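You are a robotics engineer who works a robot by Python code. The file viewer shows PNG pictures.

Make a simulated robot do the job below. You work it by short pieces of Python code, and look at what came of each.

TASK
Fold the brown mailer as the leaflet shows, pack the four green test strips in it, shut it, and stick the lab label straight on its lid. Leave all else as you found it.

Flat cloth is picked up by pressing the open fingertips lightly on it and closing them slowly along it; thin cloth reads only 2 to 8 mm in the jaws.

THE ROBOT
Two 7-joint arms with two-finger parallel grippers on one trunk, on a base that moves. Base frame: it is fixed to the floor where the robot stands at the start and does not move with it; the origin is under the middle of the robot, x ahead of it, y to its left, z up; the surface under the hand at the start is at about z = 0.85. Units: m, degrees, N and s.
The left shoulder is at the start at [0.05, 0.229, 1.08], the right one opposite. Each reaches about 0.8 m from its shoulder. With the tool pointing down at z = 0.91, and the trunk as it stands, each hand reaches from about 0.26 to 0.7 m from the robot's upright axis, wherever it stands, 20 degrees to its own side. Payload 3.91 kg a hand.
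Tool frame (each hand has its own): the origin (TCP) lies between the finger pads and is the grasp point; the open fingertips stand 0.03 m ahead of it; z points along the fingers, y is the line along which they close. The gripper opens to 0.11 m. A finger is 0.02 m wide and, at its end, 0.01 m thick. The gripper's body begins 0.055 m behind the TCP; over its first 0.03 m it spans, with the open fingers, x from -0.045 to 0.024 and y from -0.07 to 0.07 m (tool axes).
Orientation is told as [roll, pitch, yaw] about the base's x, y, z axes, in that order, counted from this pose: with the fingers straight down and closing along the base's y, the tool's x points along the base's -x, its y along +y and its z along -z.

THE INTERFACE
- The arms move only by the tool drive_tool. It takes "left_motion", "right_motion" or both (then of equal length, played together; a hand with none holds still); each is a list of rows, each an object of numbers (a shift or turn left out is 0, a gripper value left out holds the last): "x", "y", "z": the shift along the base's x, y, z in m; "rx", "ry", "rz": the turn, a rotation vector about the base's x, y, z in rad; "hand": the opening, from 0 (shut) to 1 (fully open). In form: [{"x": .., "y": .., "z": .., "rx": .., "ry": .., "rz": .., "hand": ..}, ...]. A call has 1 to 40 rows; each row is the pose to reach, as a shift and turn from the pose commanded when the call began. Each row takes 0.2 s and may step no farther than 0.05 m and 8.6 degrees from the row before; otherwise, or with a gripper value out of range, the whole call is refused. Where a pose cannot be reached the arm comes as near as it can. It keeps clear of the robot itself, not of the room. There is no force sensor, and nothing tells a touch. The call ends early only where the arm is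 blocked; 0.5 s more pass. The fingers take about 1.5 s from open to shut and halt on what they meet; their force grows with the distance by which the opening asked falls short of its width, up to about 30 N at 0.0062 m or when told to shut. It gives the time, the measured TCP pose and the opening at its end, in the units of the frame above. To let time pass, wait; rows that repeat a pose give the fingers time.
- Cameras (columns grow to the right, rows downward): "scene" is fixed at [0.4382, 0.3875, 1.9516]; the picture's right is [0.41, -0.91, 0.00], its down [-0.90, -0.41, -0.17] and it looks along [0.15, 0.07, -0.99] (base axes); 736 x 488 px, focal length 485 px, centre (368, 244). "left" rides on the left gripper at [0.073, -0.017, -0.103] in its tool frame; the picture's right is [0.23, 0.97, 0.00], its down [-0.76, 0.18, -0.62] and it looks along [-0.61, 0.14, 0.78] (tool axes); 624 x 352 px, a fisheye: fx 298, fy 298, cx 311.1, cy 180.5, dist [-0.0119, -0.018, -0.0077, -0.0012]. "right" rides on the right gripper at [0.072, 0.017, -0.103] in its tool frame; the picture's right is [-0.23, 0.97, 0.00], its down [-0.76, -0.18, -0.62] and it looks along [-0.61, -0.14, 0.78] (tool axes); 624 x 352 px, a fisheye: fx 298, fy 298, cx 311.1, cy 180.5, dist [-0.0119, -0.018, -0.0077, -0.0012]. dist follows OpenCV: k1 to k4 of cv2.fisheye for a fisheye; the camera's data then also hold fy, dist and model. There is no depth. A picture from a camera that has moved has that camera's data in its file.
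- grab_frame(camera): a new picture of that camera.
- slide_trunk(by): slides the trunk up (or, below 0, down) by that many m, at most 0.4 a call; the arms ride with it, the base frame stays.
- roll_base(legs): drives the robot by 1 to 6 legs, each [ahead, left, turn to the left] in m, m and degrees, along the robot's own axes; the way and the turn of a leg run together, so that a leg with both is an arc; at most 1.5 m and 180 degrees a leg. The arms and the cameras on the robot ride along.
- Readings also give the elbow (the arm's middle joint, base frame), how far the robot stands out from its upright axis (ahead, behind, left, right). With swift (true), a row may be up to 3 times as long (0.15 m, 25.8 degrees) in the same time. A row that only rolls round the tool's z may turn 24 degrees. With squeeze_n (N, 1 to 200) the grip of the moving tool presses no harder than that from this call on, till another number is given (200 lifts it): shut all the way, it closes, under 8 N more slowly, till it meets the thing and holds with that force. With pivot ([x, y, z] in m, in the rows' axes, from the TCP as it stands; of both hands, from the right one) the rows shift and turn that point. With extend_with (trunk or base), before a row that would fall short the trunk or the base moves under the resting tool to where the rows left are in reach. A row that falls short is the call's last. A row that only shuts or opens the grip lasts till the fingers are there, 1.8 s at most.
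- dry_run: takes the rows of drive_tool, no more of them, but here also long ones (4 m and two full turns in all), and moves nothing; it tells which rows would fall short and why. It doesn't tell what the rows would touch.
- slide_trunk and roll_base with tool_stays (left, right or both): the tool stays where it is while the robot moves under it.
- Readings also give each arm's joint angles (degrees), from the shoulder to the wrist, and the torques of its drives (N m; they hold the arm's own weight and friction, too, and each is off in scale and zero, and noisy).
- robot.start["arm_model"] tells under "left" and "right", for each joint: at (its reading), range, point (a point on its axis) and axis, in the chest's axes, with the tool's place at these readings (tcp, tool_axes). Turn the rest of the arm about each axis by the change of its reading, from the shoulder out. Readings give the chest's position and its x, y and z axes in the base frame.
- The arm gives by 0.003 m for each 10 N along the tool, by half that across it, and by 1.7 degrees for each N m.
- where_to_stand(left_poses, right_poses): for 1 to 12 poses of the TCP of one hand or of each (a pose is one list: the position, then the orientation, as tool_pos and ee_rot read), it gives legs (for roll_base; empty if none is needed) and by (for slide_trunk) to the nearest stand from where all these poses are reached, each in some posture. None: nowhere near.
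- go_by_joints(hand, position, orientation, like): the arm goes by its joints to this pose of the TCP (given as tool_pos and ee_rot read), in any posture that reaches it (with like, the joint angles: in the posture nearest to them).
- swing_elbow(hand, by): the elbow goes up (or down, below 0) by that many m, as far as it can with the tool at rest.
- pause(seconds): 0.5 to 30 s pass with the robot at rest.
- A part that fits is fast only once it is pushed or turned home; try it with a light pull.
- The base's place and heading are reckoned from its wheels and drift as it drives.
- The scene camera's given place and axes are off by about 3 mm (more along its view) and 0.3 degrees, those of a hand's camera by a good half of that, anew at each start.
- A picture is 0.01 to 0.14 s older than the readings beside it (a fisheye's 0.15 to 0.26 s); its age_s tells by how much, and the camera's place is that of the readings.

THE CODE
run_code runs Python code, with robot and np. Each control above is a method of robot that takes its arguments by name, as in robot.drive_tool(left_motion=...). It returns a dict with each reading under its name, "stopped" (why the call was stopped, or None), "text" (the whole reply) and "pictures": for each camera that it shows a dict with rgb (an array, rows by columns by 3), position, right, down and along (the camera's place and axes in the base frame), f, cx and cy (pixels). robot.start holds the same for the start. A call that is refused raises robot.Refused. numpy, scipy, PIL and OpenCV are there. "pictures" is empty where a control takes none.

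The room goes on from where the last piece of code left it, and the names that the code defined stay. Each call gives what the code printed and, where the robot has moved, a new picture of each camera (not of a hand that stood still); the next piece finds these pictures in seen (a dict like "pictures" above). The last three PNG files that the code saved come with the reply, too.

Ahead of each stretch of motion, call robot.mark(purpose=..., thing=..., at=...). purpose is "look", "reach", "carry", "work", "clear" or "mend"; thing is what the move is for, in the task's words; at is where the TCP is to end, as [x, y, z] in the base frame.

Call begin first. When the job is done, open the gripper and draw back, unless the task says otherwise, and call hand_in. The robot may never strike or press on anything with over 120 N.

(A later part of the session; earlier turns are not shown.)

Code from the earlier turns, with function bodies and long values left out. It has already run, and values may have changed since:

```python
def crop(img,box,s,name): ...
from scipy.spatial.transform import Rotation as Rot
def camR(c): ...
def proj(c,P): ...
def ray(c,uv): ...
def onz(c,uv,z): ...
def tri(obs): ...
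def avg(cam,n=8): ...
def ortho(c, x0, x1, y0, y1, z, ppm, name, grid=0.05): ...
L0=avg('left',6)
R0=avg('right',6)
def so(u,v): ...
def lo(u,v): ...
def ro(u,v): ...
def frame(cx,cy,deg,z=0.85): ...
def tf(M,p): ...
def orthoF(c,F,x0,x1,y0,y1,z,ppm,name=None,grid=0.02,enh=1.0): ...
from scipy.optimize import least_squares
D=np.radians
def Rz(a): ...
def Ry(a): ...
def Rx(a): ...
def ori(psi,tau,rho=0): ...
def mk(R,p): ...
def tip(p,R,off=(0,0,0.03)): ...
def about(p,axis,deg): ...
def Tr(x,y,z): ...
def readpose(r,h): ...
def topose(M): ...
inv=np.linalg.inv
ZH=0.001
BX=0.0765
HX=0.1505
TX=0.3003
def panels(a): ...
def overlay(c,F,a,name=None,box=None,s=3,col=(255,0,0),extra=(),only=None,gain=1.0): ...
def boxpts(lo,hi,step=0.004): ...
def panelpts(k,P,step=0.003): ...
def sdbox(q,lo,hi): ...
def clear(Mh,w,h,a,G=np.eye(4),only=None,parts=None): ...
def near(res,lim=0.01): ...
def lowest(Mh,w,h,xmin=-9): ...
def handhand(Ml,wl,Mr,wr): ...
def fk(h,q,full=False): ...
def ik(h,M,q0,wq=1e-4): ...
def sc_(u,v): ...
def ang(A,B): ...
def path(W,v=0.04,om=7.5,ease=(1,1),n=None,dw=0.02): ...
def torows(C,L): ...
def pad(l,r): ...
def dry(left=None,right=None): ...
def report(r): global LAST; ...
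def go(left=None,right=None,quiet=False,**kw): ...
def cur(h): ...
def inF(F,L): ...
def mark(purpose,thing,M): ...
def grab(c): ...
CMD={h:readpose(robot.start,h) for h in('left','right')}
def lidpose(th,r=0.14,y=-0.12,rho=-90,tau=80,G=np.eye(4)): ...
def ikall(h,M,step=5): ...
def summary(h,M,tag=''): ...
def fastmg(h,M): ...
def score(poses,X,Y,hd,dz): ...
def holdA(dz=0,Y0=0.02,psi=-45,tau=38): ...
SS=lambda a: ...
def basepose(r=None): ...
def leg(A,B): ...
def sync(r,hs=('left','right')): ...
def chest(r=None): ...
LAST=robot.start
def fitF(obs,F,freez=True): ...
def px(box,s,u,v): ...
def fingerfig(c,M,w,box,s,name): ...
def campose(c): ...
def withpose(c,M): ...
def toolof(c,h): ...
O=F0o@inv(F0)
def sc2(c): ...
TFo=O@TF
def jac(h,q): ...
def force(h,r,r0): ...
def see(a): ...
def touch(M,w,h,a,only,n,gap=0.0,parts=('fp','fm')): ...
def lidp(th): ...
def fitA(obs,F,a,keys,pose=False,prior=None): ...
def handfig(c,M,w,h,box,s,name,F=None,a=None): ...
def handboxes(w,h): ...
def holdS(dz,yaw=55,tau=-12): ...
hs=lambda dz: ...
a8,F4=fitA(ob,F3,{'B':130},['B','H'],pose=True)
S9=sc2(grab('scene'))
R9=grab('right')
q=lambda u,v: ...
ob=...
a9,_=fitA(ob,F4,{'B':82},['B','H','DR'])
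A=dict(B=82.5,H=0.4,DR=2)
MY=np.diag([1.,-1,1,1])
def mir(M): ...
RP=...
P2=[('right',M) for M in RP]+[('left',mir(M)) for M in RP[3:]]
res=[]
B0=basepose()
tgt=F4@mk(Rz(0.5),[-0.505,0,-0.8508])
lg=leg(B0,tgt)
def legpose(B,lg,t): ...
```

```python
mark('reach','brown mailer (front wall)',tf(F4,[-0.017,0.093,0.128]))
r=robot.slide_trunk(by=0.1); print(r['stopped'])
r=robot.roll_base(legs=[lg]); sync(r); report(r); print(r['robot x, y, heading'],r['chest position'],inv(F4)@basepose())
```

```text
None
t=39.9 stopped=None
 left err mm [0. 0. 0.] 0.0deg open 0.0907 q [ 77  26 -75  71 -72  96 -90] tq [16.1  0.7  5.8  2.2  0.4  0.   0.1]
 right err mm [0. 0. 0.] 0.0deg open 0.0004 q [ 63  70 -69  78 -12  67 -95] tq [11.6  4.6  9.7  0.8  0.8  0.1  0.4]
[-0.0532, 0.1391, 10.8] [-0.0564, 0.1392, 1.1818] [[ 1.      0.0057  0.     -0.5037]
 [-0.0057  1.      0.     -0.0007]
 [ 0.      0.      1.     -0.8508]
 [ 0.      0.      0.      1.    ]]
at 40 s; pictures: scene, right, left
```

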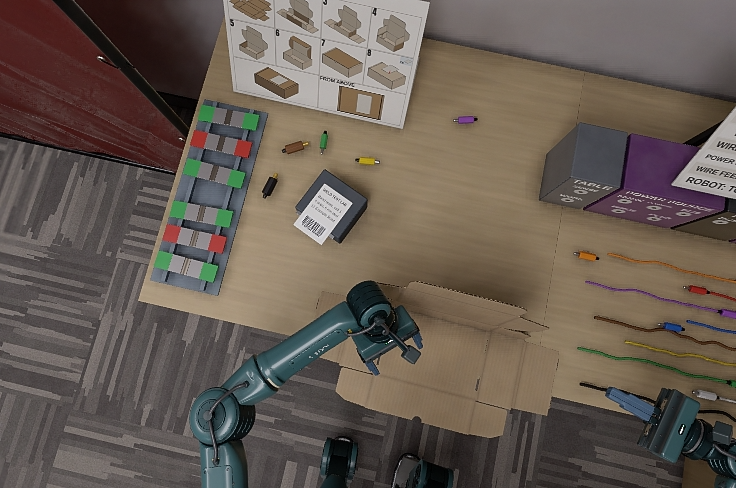

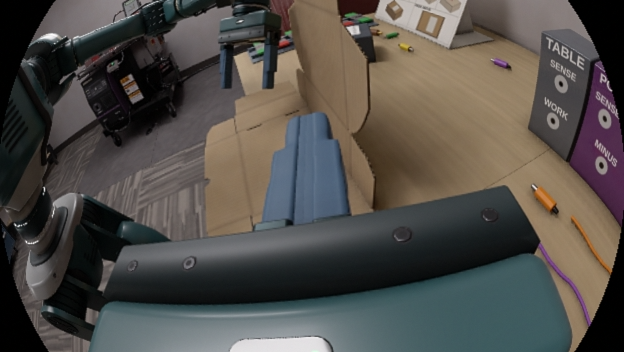

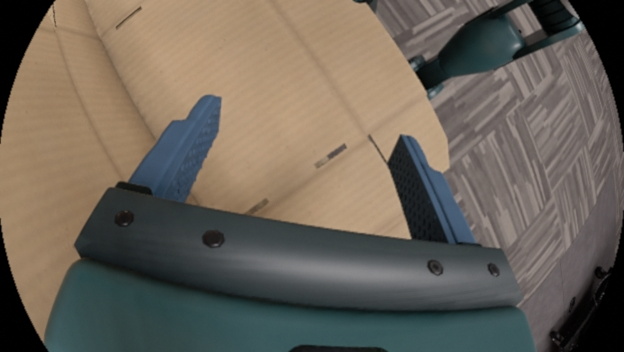

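```python
CORR={}
for h,c,box,pts in(('left',L0,(110,70),[(374,96),(364,228),(1226,275),(1171,388)]),('right',R0,(130,70),[(304,279),(358,390),(1152,104),(1157,236)])):
    M=toolof(c,h); X=[[0.01,-0.055,0.03],[-0.01,-0.055,0.03],[0.01,0.055,0.03],[-0.01,0.055,0.03]]
    def f(p):
        cc=withpose(c,campose(c)@mk(Rot.from_rotvec(D(p[3:])).as_matrix(),p[:3]/1000))
        return np.r_[np.concatenate([proj(cc,tf(M,x))-np.array(px(box,4,*uv)) for x,uv in zip(X,pts)])/0.7,p/np.array([1.8,1.8,2.5,.18,.18,.18])]
    s=least_squares(f,np.zeros(6)); print(h,s.x,f(s.x)[:8]); CORR[h]=mk(Rot.from_rotvec(D(s.x[3:])).as_matrix(),s.x[:3]/1000)
def hc(c,h):
    d=withpose(c,campose(c)@CORR[h]); d['tool']=toolof(c,h); return d
def G3():
    return sc2(grab('scene')),hc(grab('left'),'left'),hc(grab('right'),'right')
S,L,R=G3()
overlay(L,F4,A,'a.png',(30,0,500,230),3.3)
overlay(R,F4,A,'b.png',(180,0,420,250),4.5)
handfig(S,R['tool'],0,'right',(330,260,736,488),3.8,'c.png',F4,A)
```

```text
left [ 1.11   -1.5203  4.8194  0.0011  0.0206 -0.0367] [ 0.0226 -1.4754  0.9104  1.7761  0.0441 -1.2983 -0.8821  0.9563]
right [-0.6732  0.6622  0.5346 -0.059   0.0058 -0.0214] [-0.2571 -1.2676  0.7543  1.3841 -0.6    -1.3491  0.1064  1.4528]
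at 40 s; pictures: a.png, b.png, c.png
```

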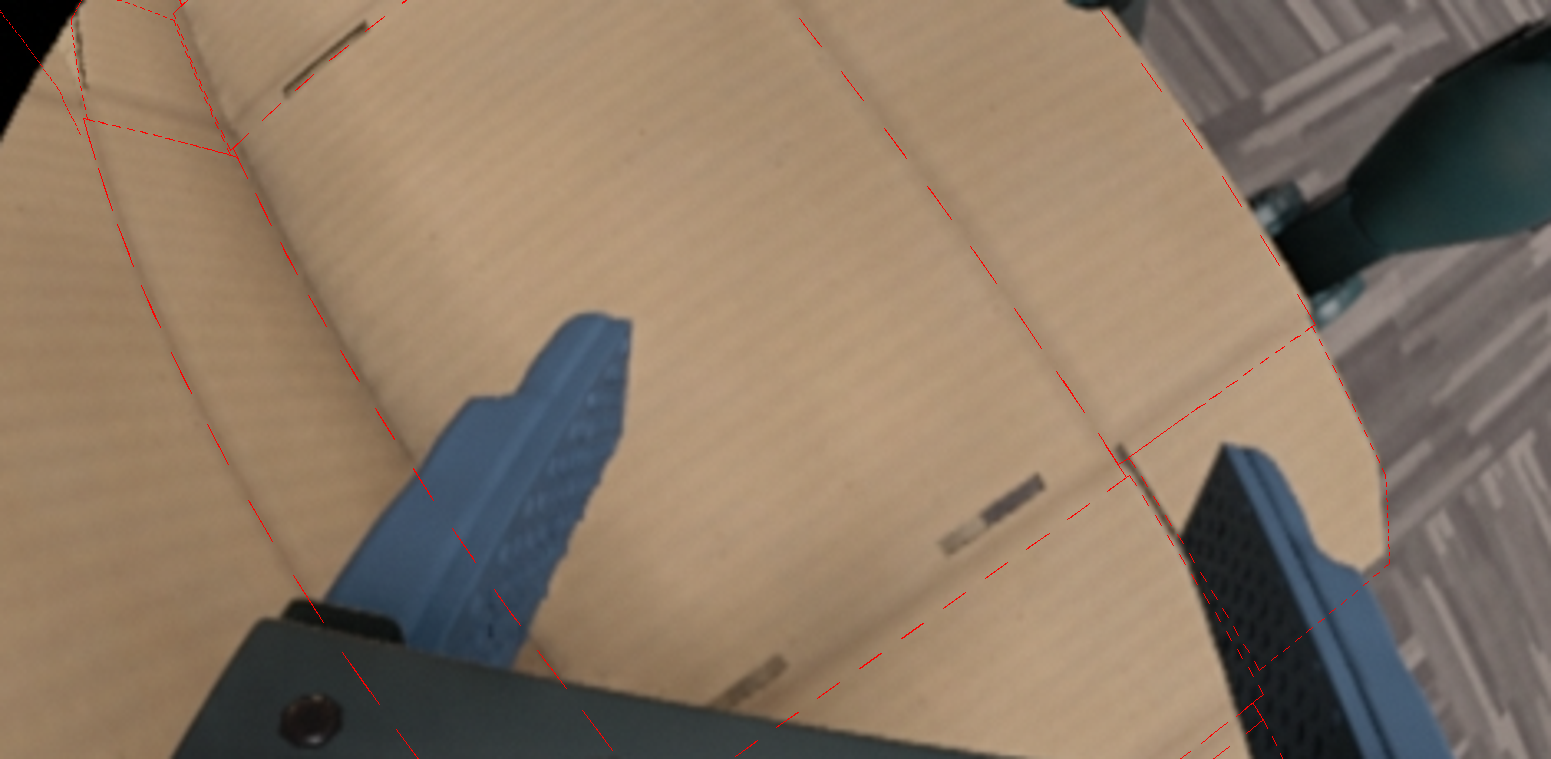

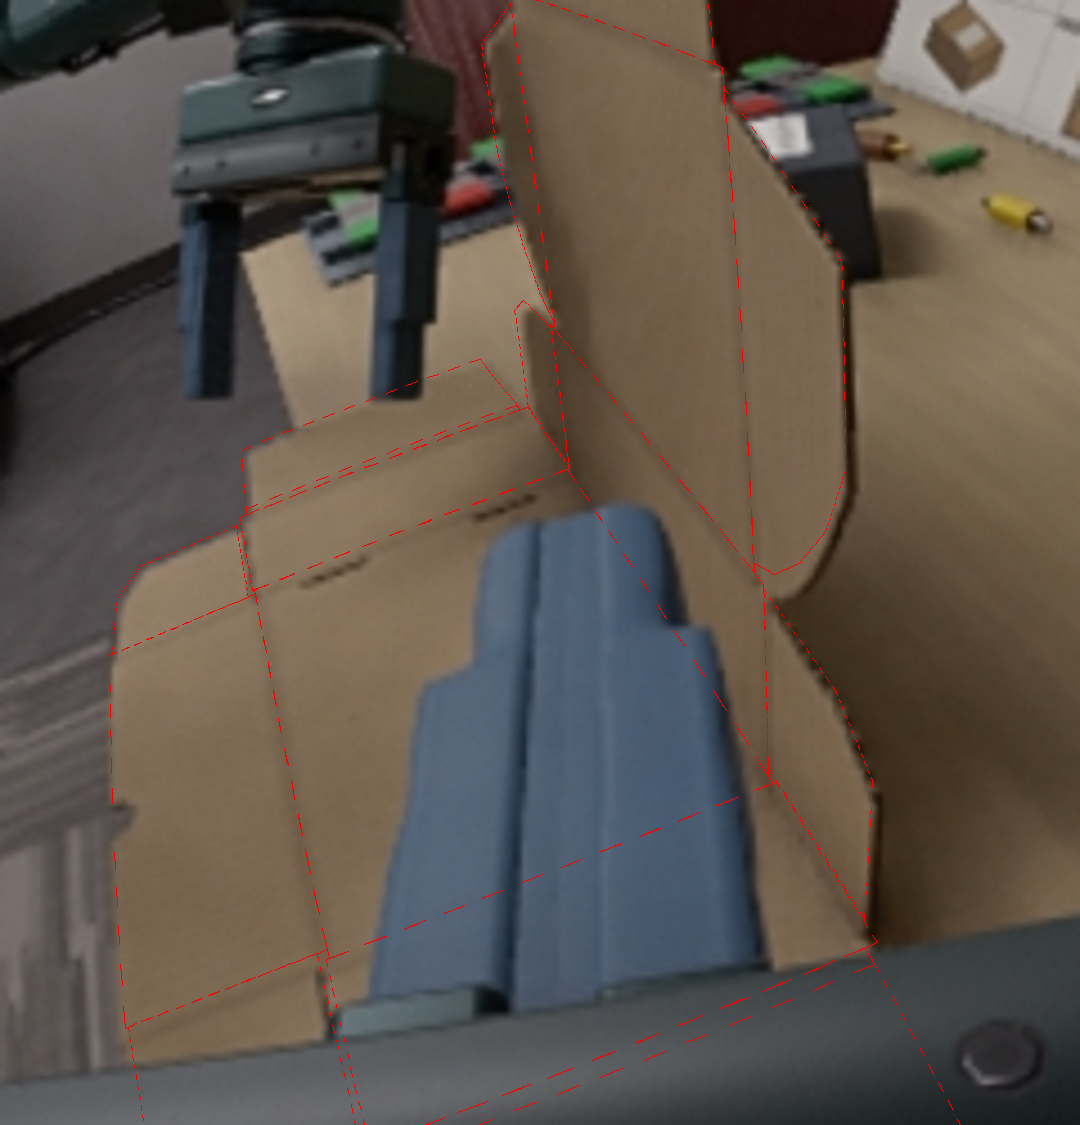

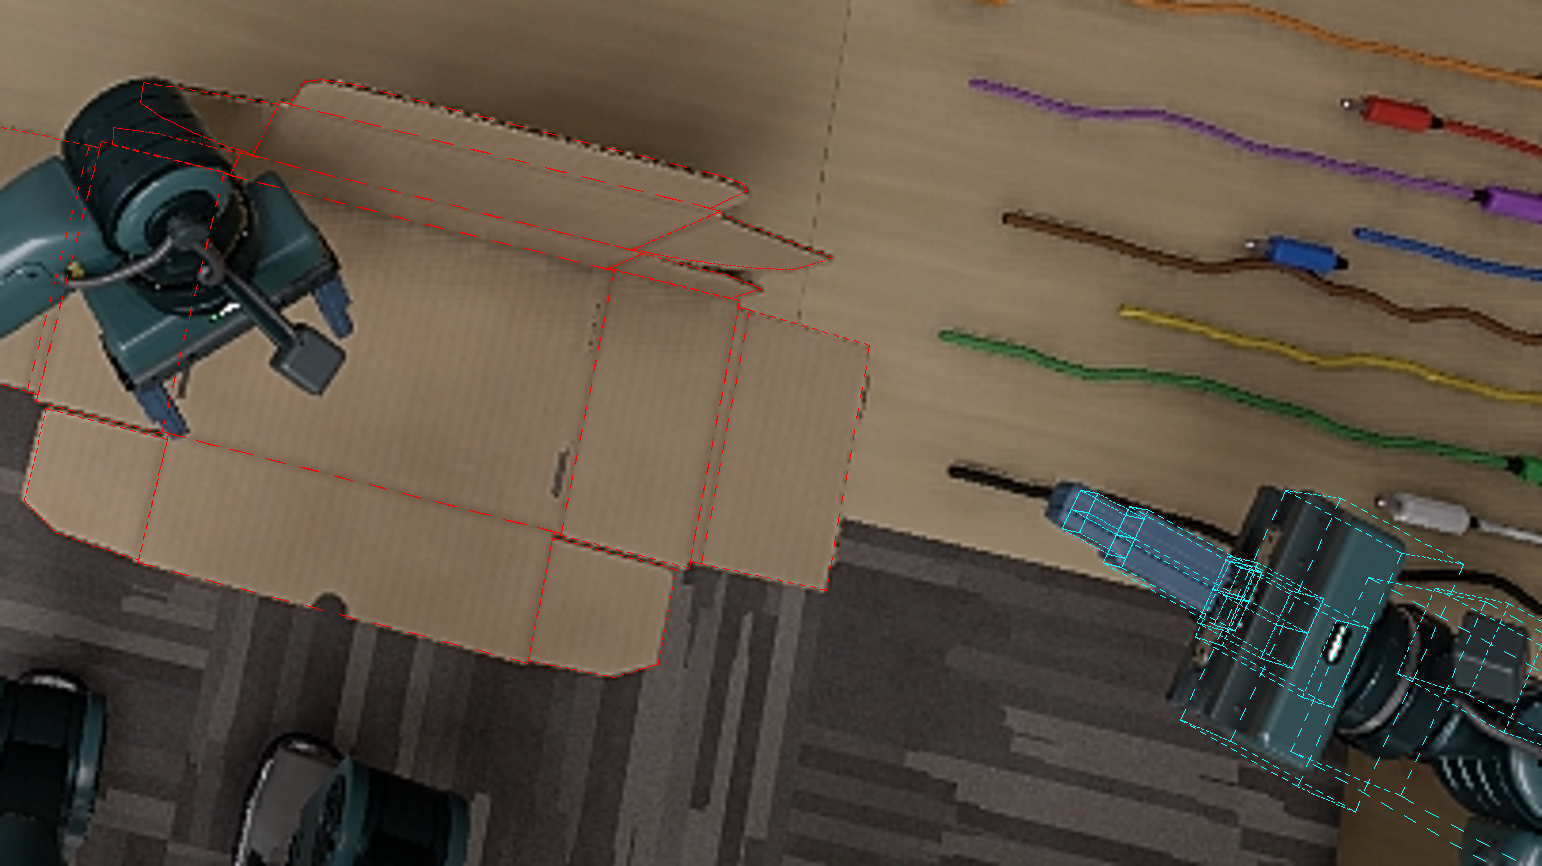

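```python
ql=lambda u,v:px((30,0),3.3,u,v); qr=lambda u,v:px((180,0),4.5,u,v)
ob=[(L,'base',(-0.0785,0.114),ql(1119,446)),(L,'base',(0.0765,-0.116),ql(228,132)),(L,'eFL',(-0.133,0.186),ql(1388,556)),(L,'base',(0.041,-0.1115),ql(326,58)),(L,'base',(-0.041,0.1115),ql(992,515)),
(R,'base',(-0.0785,-0.114),qr(319,968)),(R,'eBR',(0.133,-0.186),qr(876,795)),(R,'dR',(0.269,-0.173),qr(843,265)),(R,'eFL',(-0.133,0.186),qr(145,567)),(R,'inL',(-0.0705,0.2715),qr(246,452)),(R,'base',(-0.041,0.1115),qr(336,573)),(R,'base',(0.041,0.1115),qr(505,508))]
_,F5=fitA(ob,F4,A,[],pose=True)
def drift(Fnew,Fold):
    global O,TFo
    G=Fnew@inv(Fold); O=G@O; TFo=G@TFo
drift(F5,F4); FB=F5.copy()
def holdV(dz,X=0.022,Y=0.045): return tip([X,Y,0.002+dz],ori(0,0))
RF=ori(50,45,-20)
def frontp(th,r=0.056,Y=-0.035):
    G=about([-BX,0,ZH],[0,1,0],th)
    M=tip(tf(G,[-BX-r,Y,-0.012]),RF)
    return touch(M,0,'right',{'F':th},['front'],G[:3,2],parts=('fp','fm','rp','rm'))
for th in(0,20,40,60,90,110,133):
    M=frontp(th); a=dict(A,F=th); print(th,tf(M,[0,0,0.03]),near(clear(M,0,'right',a),0.012),near(clear(holdV(0),0.10,'left',a,only=['front','lid','dL','eFL','back']),0.015),handhand(holdV(0),0.1,M,0))
```

```text
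{} [-0.9236 -5.8605 -0.6602] res [1.7 1.8 2.3 2.1 0.9 0.7 1.6 2.2 0.8 0.1 1.1 0.6]
0 [-0.1325 -0.035  -0.0548] {'body/eFR': -11.3, 'body/front': -6.4, 'km/front': -3.8, 'rm/front': -0.1, 'kp/front': 4.3, 'rp/front': 4.8} {} (0.1226, 'cam/motor')
20 [-0.1403 -0.035  -0.0107] {'rm/front': -0.0, 'rp/front': 5.0, 'body/eFR': 7.3, 'fp/front': 11.7} {} (0.1055, 'cam/motor')
40 [-0.1333 -0.035   0.0204] {'rm/front': 0.0, 'fm/front': 4.0, 'rp/front': 5.0, 'fp/front': 5.7} {} (0.0937, 'cam/motor')
60 [-0.1171 -0.035   0.0422] {'rm/front': 0.0, 'fm/front': 0.7, 'fp/front': 4.3, 'rp/front': 5.8} {} (0.0816, 'cam/motor')
90 [-0.0887 -0.035   0.057 ] {'fm/front': 0.1, 'fp/front': 4.5, 'rm/front': 6.2} {} (0.0593, 'cam/rp')
110 [-0.0674 -0.035   0.0573] {'fm/front': 0.0, 'fp/front': 5.6, 'rm/front': 11.4} {} (0.0545, 'cam/rp')
133 [-0.0434 -0.035   0.0467] {'fm/front': 0.0, 'fp/front': 5.5} {} (0.0395, 'cam/body')
at 40 s; pictures: none, as the robot has not moved
```

```python
def frontp(th,o,Y=-0.035):
    r=np.interp(th,[0,40],[0.068,0.056])
    G=about([-BX,0,ZH],[0,1,0],th)
    M=tip(tf(G,[-BX-r,Y,-0.012]),ori(*o))
    return touch(M,0,'right',{'F':th},['front'],G[:3,2],parts=('fp','fm','rp','rm'))
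for o in[(50,45,-20),(35,45,0),(35,45,-35),(40,45,-60),(25,42,-25),(35,50,-35)]:
    M=frontp(0,o); print(o,tf(M,[0,0,0.03]),near(clear(M,0,'right',A),0.015),[round(fastmg('right',inv(chest())@FB@m)) for m in(Tr(-0.025,-0.01,-0.005)@M,M,frontp(60,o),frontp(133,o))])
```

```text
(50, 45, -20) [-0.1445 -0.035  -0.0363] {'rm/front': -0.1, 'rp/front': 4.9, 'body/eFR': 6.3, 'fp/front': 12.1, 'body/front': 12.2, 'fm/front': 14.2} [5, 7, 12, 25]
(35, 45, 0) [-0.1445 -0.035  -0.0318] {'rm/front': -0.1, 'rp/front': 6.4, 'fm/front': 9.2, 'fp/front': 9.3} [-10, -10, 2, 12]
(35, 45, -35) [-0.1445 -0.035  -0.0264] {'rp/front': -0.1, 'fp/front': 1.0, 'rm/front': 2.0, 'fm/front': 5.2} [-10, -10, 3, 12]
(40, 45, -60) [-0.1445 -0.035  -0.0341] {'rp/front': -0.1, 'rm/front': 7.0, 'fp/front': 8.9} [-10, -10, 6, 17]
(25, 42, -25) [-0.1445 -0.035  -0.0252] {'rp/front': -0.1, 'fp/front': 0.2, 'rm/front': 1.1, 'fm/front': 2.8} [-10, -10, 8, 14]
(35, 50, -35) [-0.1445 -0.035  -0.0231] {'fp/front': 0.0, 'rp/front': 0.7, 'rm/front': 1.9, 'fm/front': 2.8} [-10, -10, -10, 5]
at 40 s; pictures: none, as the robot has not moved
```

```python
for o in[(55,45,-45),(55,48,-60),(60,45,-50),(50,42,-45),(55,42,-35)]:
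    M=frontp(0,o,-0.028); print(o,tf(M,[0,0,0.03]),near(clear(M,0,'right',A),0.015),[round(fastmg('right',inv(chest())@FB@m)) for m in(Tr(-0.02,-0.01,-0.003)@M,M,frontp(60,o),frontp(133,o))])
o=(55,45,-45); Yp=-0.028
f0=frontp(0,o,Yp)
mid=FB@tip([-0.12,-0.22,0.14],ori(62,62,-105))
pre=FB@Tr(-0.022,-0.025,0.02)@f0
pr=path([cur('right'),(mid,0),(FB@Tr(-0.03,-0.06,0.07)@f0,0),(FB@Tr(-0.018,-0.012,-0.002)@f0,0),(FB@Tr(0,0,-0.005)@f0,0)],v=0.035,om=8)
pl=path([cur('left'),(FB@holdV(0.04,0.015,0.055),0.1),(FB@holdV(0.012),0.1)],v=0.02,om=6,ease=(1,0))+[(FB@holdV(d),0.1) for d in(0.002,-0.003,-0.0055)]
print(len(pl),len(pr),dry(pl,pr))
print([near(clear(inv(FB)@M,w,'right',A),0.012) for M,w in pr]); print([near(clear(inv(FB)@M,w,'left',A),0.012) for M,w in pl])
```

```text
(55, 45, -45) [-0.1445 -0.028  -0.0312] {'rm/front': -0.1, 'rp/front': 0.0, 'body/eFR': 4.3, 'fp/front': 5.7, 'body/front': 9.0, 'fm/front': 10.8} [13, 14, 13, 27]
(55, 48, -60) [-0.1445 -0.028  -0.0352] {'rp/front': -0.1, 'rm/front': 3.9, 'body/front': 5.9, 'body/eFR': 5.9, 'km/front': 10.3, 'fp/front': 10.4} [15, 15, 13, 26]
(60, 45, -50) [-0.1445 -0.028  -0.0354] {'body/eFR': -3.0, 'rm/front': -0.1, 'rp/front': 0.1, 'body/front': 3.5, 'km/front': 8.8, 'fp/front': 10.0} [17, 20, 15, 29]
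(50, 42, -45) [-0.1445 -0.028  -0.0325] {'rp/front': -0.1, 'rm/front': 0.8, 'fp/front': 6.8, 'body/eFR': 10.3, 'fm/front': 11.5, 'body/front': 12.5} [6, 7, 12, 26]
(55, 42, -35) [-0.1445 -0.028  -0.04  ] {'rm/front': -0.1, 'body/eFR': 0.6, 'rp/front': 2.9, 'body/front': 4.2, 'km/front': 10.4, 'fp/front': 14.4} [12, 13, 14, 27]
15 22 every row is in reach
[{}, {}, {}, {}, {}, {}, {}, {}, {}, {}, {}, {}, {}, {}, {}, {}, {}, {}, {}, {}, {'body/eFR': 8.5}, {'body/eFR': 0.1, 'rm/front': 2.4, 'rp/front': 2.5, 'body/front': 5.5, 'fp/front': 10.7, 'km/front': 11.1}]
[{'wrist/dL': 9.9}, {}, {'wrist/tuck': 11.7}, {'wrist/tuck': 10.5}, {}, {}, {}, {}, {}, {}, {}, {}, {'fp/base': 2.0, 'fm/base': 2.0}, {'fp/base': -3.0, 'fm/base': -3.0}, {'fm/base': -5.5, 'fp/base': -5.0}]
at 40 s; pictures: scene
```

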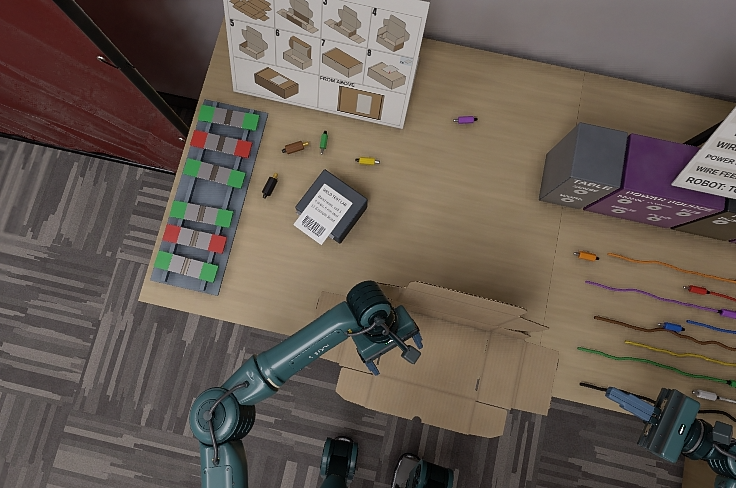

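```python
pr=path([cur('right'),(mid,0),(FB@Tr(-0.03,-0.06,0.07)@f0,0),(FB@Tr(-0.02,-0.012,0.002)@f0,0),(FB@Tr(-0.003,0,-0.001)@f0,0)],v=0.035,om=8)
mark('reach','brown mailer (front wall)',pr[-1][0])
r0=LAST
r=go(pl,pr); print(force('left',r,r0))
S,L,R=G3()
overlay(R,FB,A,'a.png',(100,0,560,260),3.3)
overlay(L,FB,A,'b.png',(60,0,560,240),3)
```

```text
t=44.8 stopped=None
 left err mm [-1.4 -0.6  6.1] 0.2deg open 0.1001 q [  77   14  -89   70 -102   84 -124] tq [11.8  0.2  3.3  1.3 -0.1 -0.2  0. ]
 right err mm [-0.8  0.2 -1.2] 0.1deg open 0.0004 q [  37   47  -80  127 -158   47 -103] tq [ 8.2  0.6  6.7  6.3 -0.4 -0.2  0.5]
[  2.5159  -1.4306 -10.6895]
at 45 s; pictures: scene, right, left, a.png, b.png
```

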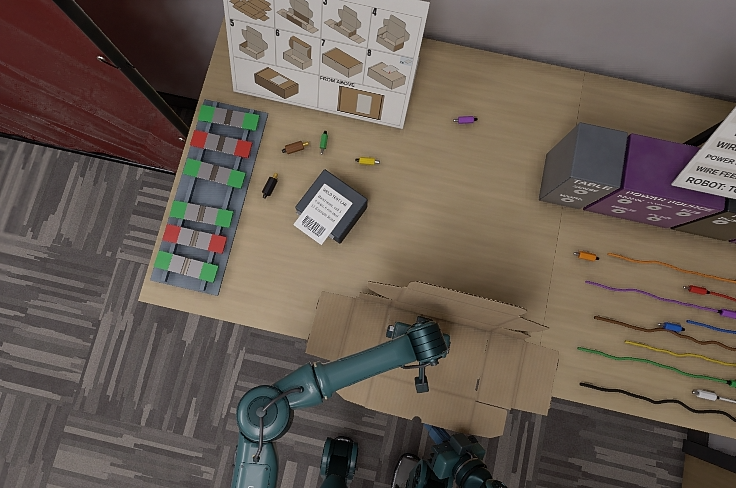

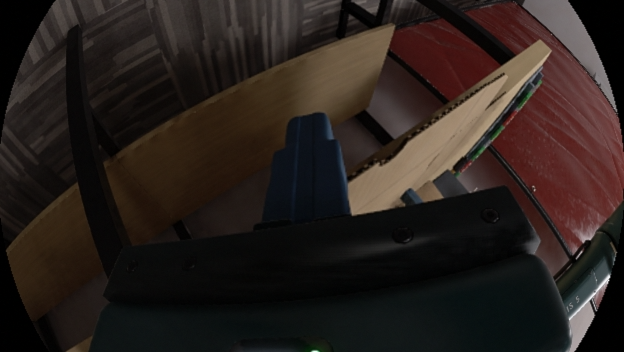

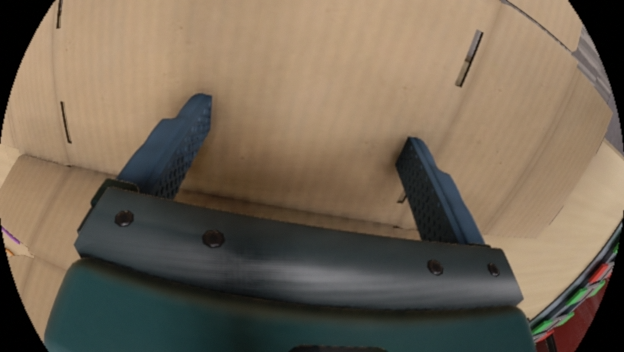

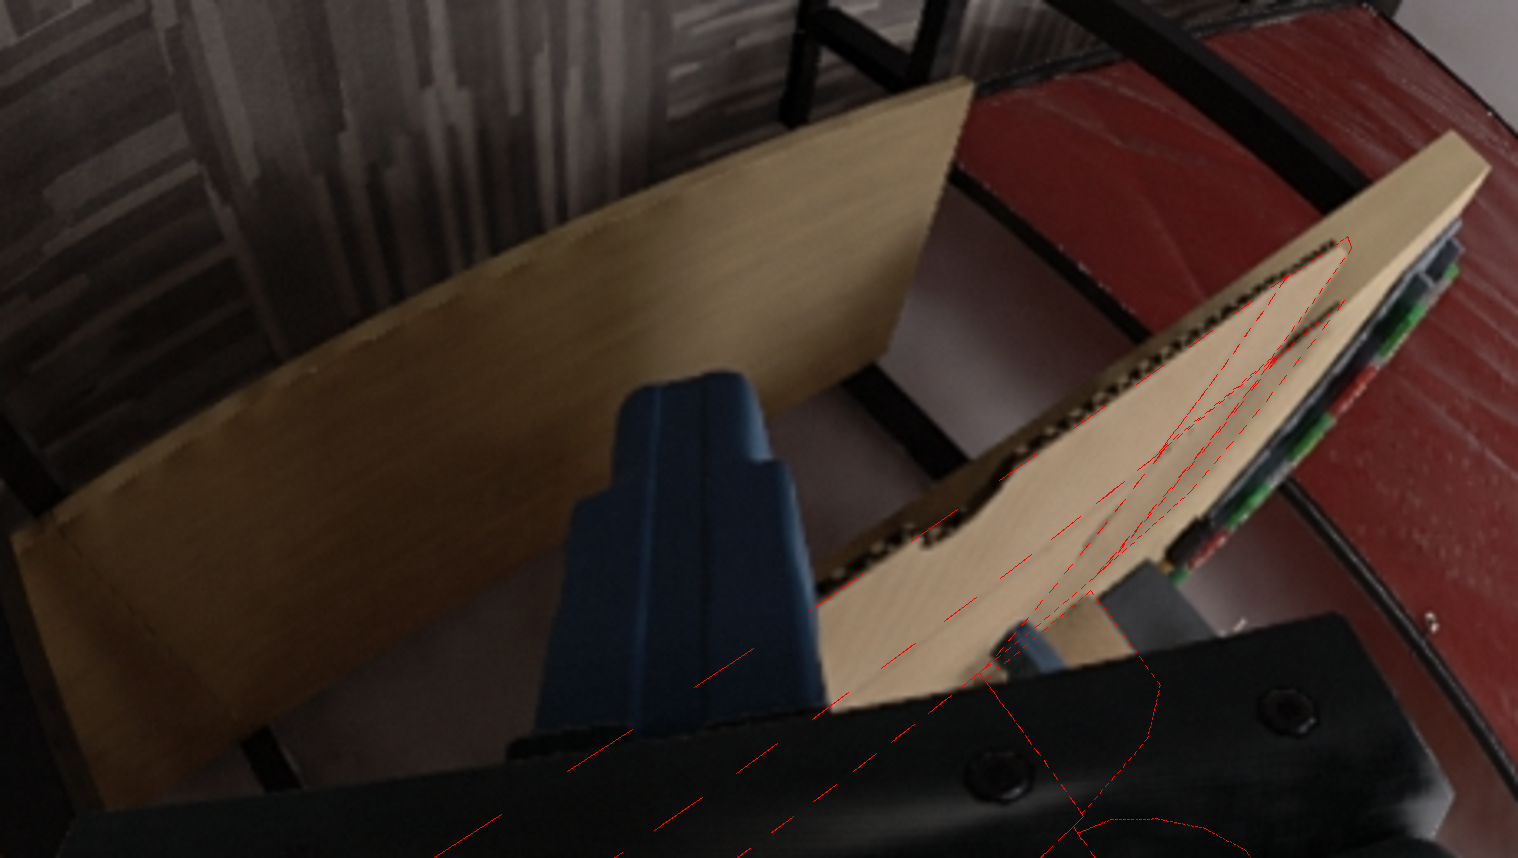

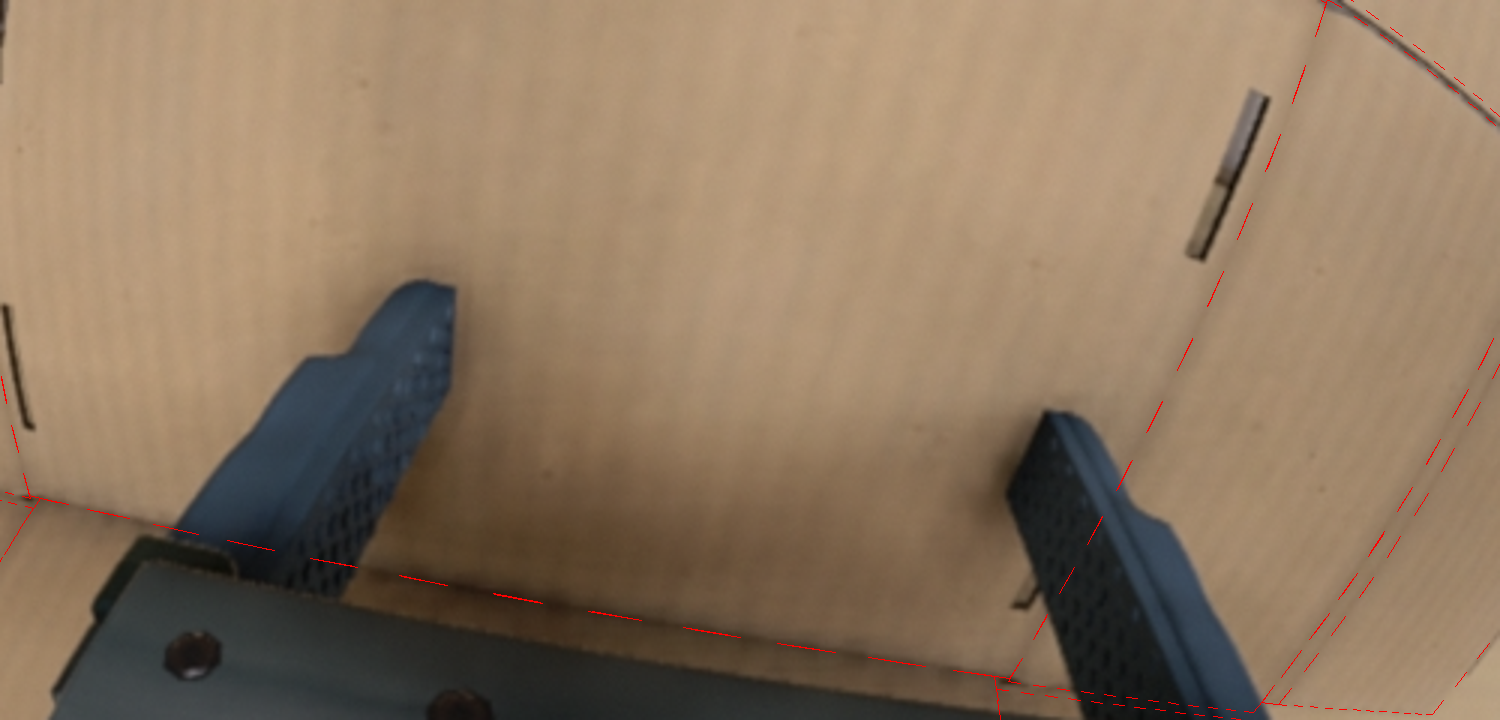

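```python
pr=[(FB@frontp(t,o,Yp),0) for t in(4,11,19,28,38,50,63,76,89,102,114,124,131,134)]
print(dry(right=pr))
mark('work','brown mailer (raise the front wall)',pr[-1][0])
r=go(right=pr); print(r['right_joint torques'])
S,L,R=G3()
overlay(R,FB,dict(A,F=134),'a.png',(100,0,560,260),3.3)
overlay(S,FB,dict(A,F=134),'b.png',(290,260,590,460),4.5)
```

```text
every row is in reach
t=48.0 stopped=None
 left err mm [-0.8 -0.7  6.4] 0.4deg open 0.0995 q [  76   13  -89   69 -102   83 -123] tq [10.8  0.3  2.4  1.7  0.2  0.5 -0.1]
 right err mm [-1.5  1.2  1.7] 0.5deg open 0.0004 q [  56   44  -76  117 -129   48 -116] tq [12.4  2.5 10.   0.3 -1.1 -0.   0.5]
[12.39, 2.48, 9.97, 0.28, -1.06, -0.03, 0.48]
at 48 s; pictures: scene, right, a.png, b.png
```

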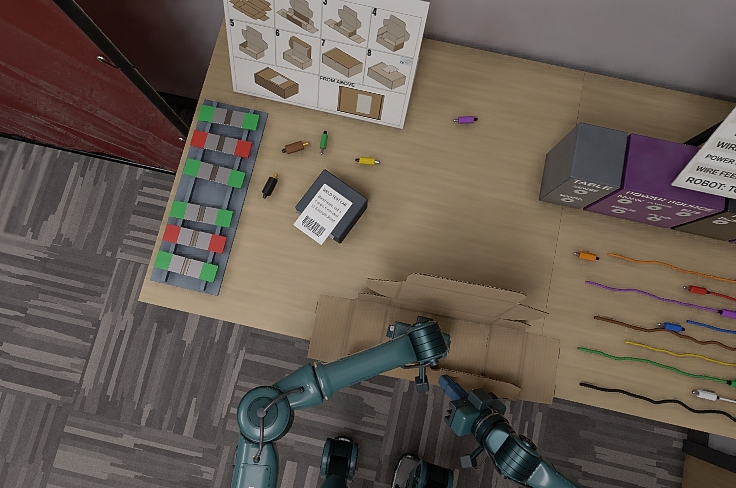

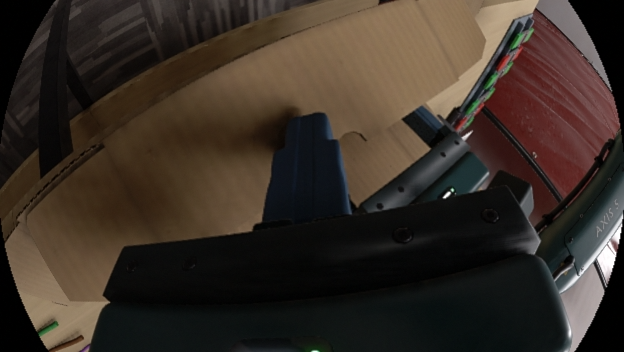

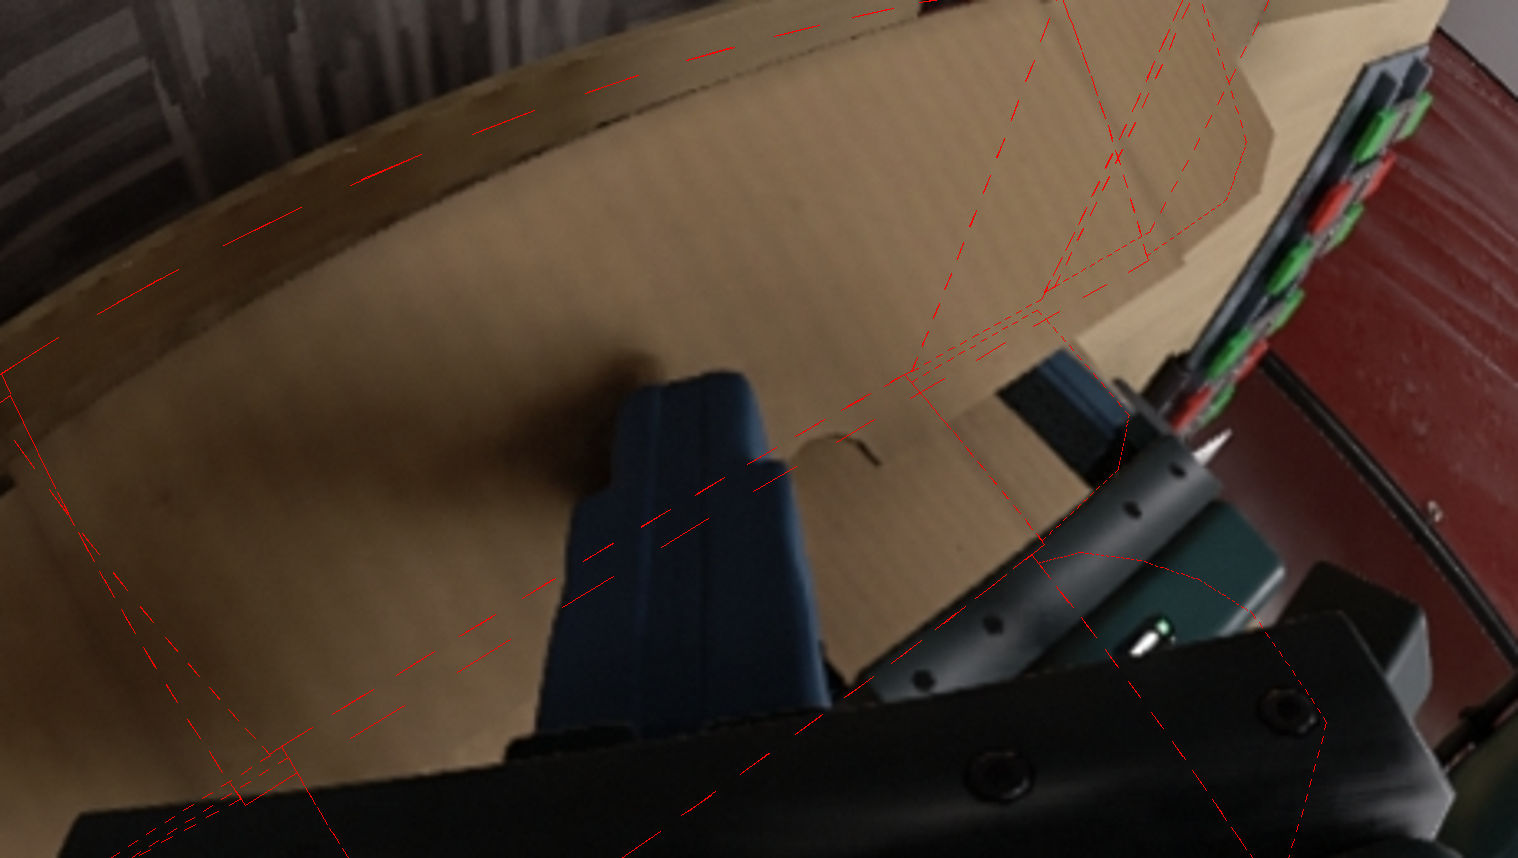

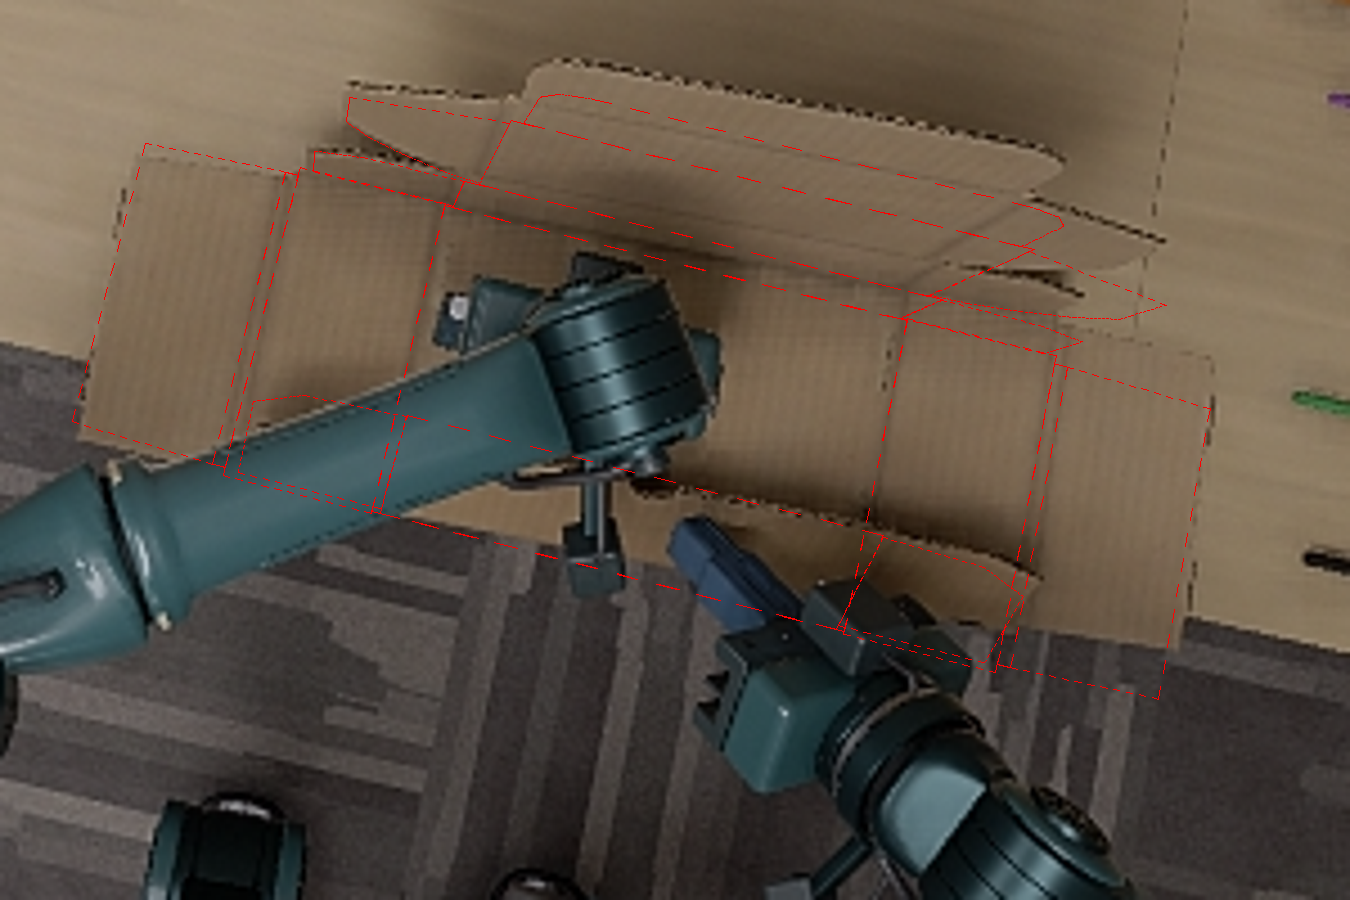

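```python
q=lambda u,v:px((290,260),4.5,u,v); qr=lambda u,v:px((100,0),3.3,u,v)
ob=[(S,'inL',(-0.0705,0.2715),q(77,438)),(S,'inR',(-0.0705,-0.2715),q(1176,650)),(S,'inR',(0.0705,-0.2715),q(1212,357)),(S,'inL',(0.0705,0.2715),q(140,157)),(S,'base',(0.0775,-0.116),q(908,291)),(S,'eFR',(-0.133,-0.186),q(1042,577)),(S,'front',(-0.1503,-0.114),q(872,524)),(S,'dR',(0.269,-0.173),q(1166,241)),(S,'dL',(0.269,0.173),q(348,83)),(S,'eBR',(0.133,-0.186),q(1084,294)),
(R,'eFL',(-0.133,0.186),qr(1274,135)),(R,'eFL',(-0.146,0.163),qr(1259,193)),(R,'front',(-0.1503,0.114),qr(1186,260)),(R,'front',(-0.1503,0.011),qr(880,464)),(R,'front',(-0.078,-0.114),qr(13,480))]
a1,FB=fitA(ob,FB,dict(A,F=128),['F','B'],pose=True); print(inv(TFo)@FB)
print(near(clear(inv(FB)@R['tool'],0,'right',a1)), near(clear(inv(FB)@L['tool'],0.1,'left',a1)))
overlay(R,FB,a1,'a.png',(100,0,560,260),3.3)
overlay(L,FB,a1,'b.png',(0,0,624,260),2.5)
```

```text
{'F': 122.1, 'B': 80.5} [ 9.169  -2.4506  3.4659] res [1.3 1.1 0.6 0.2 1.5 0.2 6.5 0.2 0.9 0.1 0.5 0.7 1.7 0.2 2.2]
[[ 0.9992 -0.0397  0.      0.0446]
 [ 0.0397  0.9992  0.      0.1369]
 [ 0.      0.      1.      0.    ]
 [ 0.      0.      0.      1.    ]]
{'fm/front': 0.3, 'fp/front': 5.0} {'fp/base': -0.7, 'fm/base': -0.5, 'fp/outL': 9.3}
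at 48 s; pictures: a.png, b.png
```

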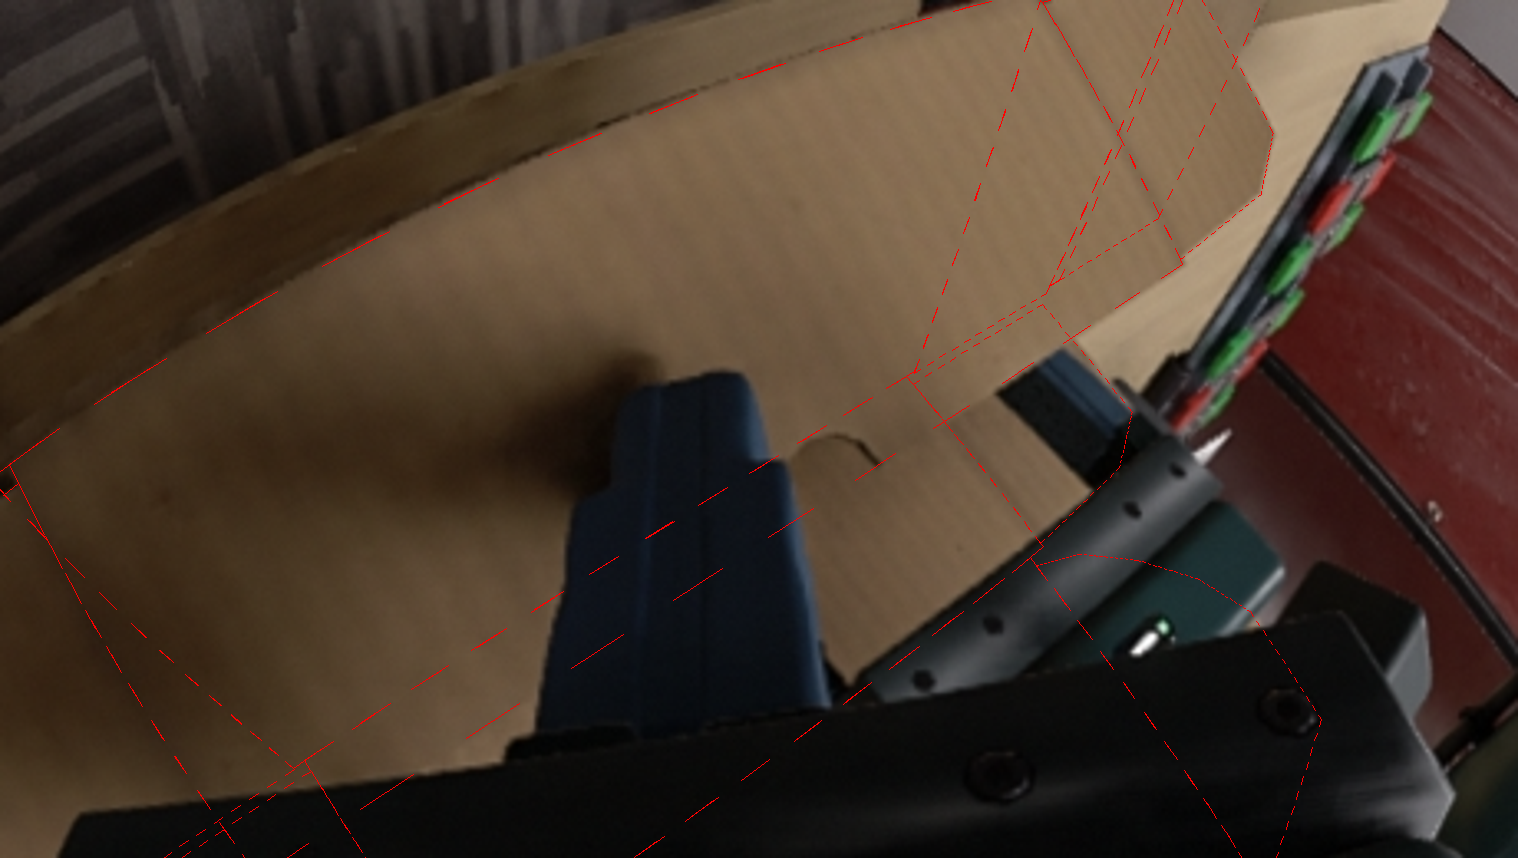

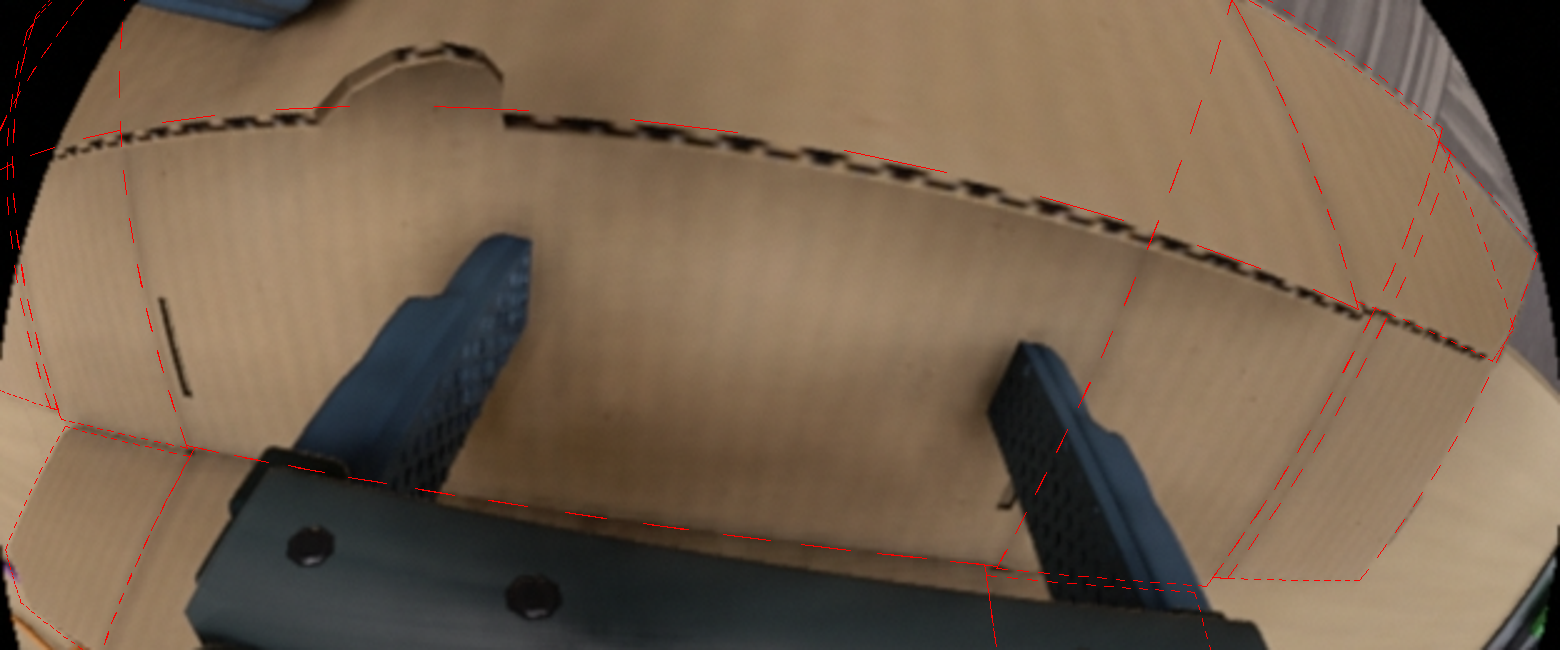

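```python
Yp=-0.025
pr=[(FB@frontp(t,o,Yp),0) for t in(128,134,138,139)]
mark('work','brown mailer (crease the front wall)',pr[-1][0])
r=go(right=pr)
S,L,R=G3(); Lp=L
overlay(L,FB,dict(a1,F=137),'b.png',(0,0,624,260),2.5)
pr=[(FB@frontp(t,o,Yp),0) for t in(133,120,106,93,82,76)]
mark('clear','brown mailer (front wall)',pr[-1][0])
r=go(right=pr)
S,L,R=G3()
overlay(R,FB,dict(a1,F=88),'a.png',(0,0,560,300),2.8)
overlay(S,FB,dict(a1,F=88),'c.png',(290,260,590,460),4.5)
```

```text
t=49.2 stopped=None
 left err mm [-0.7 -0.4  6.4] 0.3deg open 0.0995 q [  76   13  -89   69 -102   83 -124] tq [10.8 -0.3  2.5  1.9  0.3  0.4 -0. ]
 right err mm [-1.1  1.4  1.2] 0.5deg open 0.0004 q [  58   44  -76  112 -121   45 -125] tq [13.5  2.7 10.   0.9 -0.7 -0.2  0.4]
t=51.5 stopped=None
 left err mm [-0.7 -0.4  6.4] 0.3deg open 0.0995 q [  76   14  -89   69 -102   83 -124] tq [10.9 -0.   2.6  1.9  0.2  0.3 -0.1]
 right err mm [ 2.  -0.6 -0. ] 0.2deg open 0.0004 q [  54   49  -76  125 -131   48 -115] tq [10.5  0.2  7.8  4.  -0.1 -0.4  0.3]
at 52 s; pictures: scene, right, b.png, a.png, c.png
```

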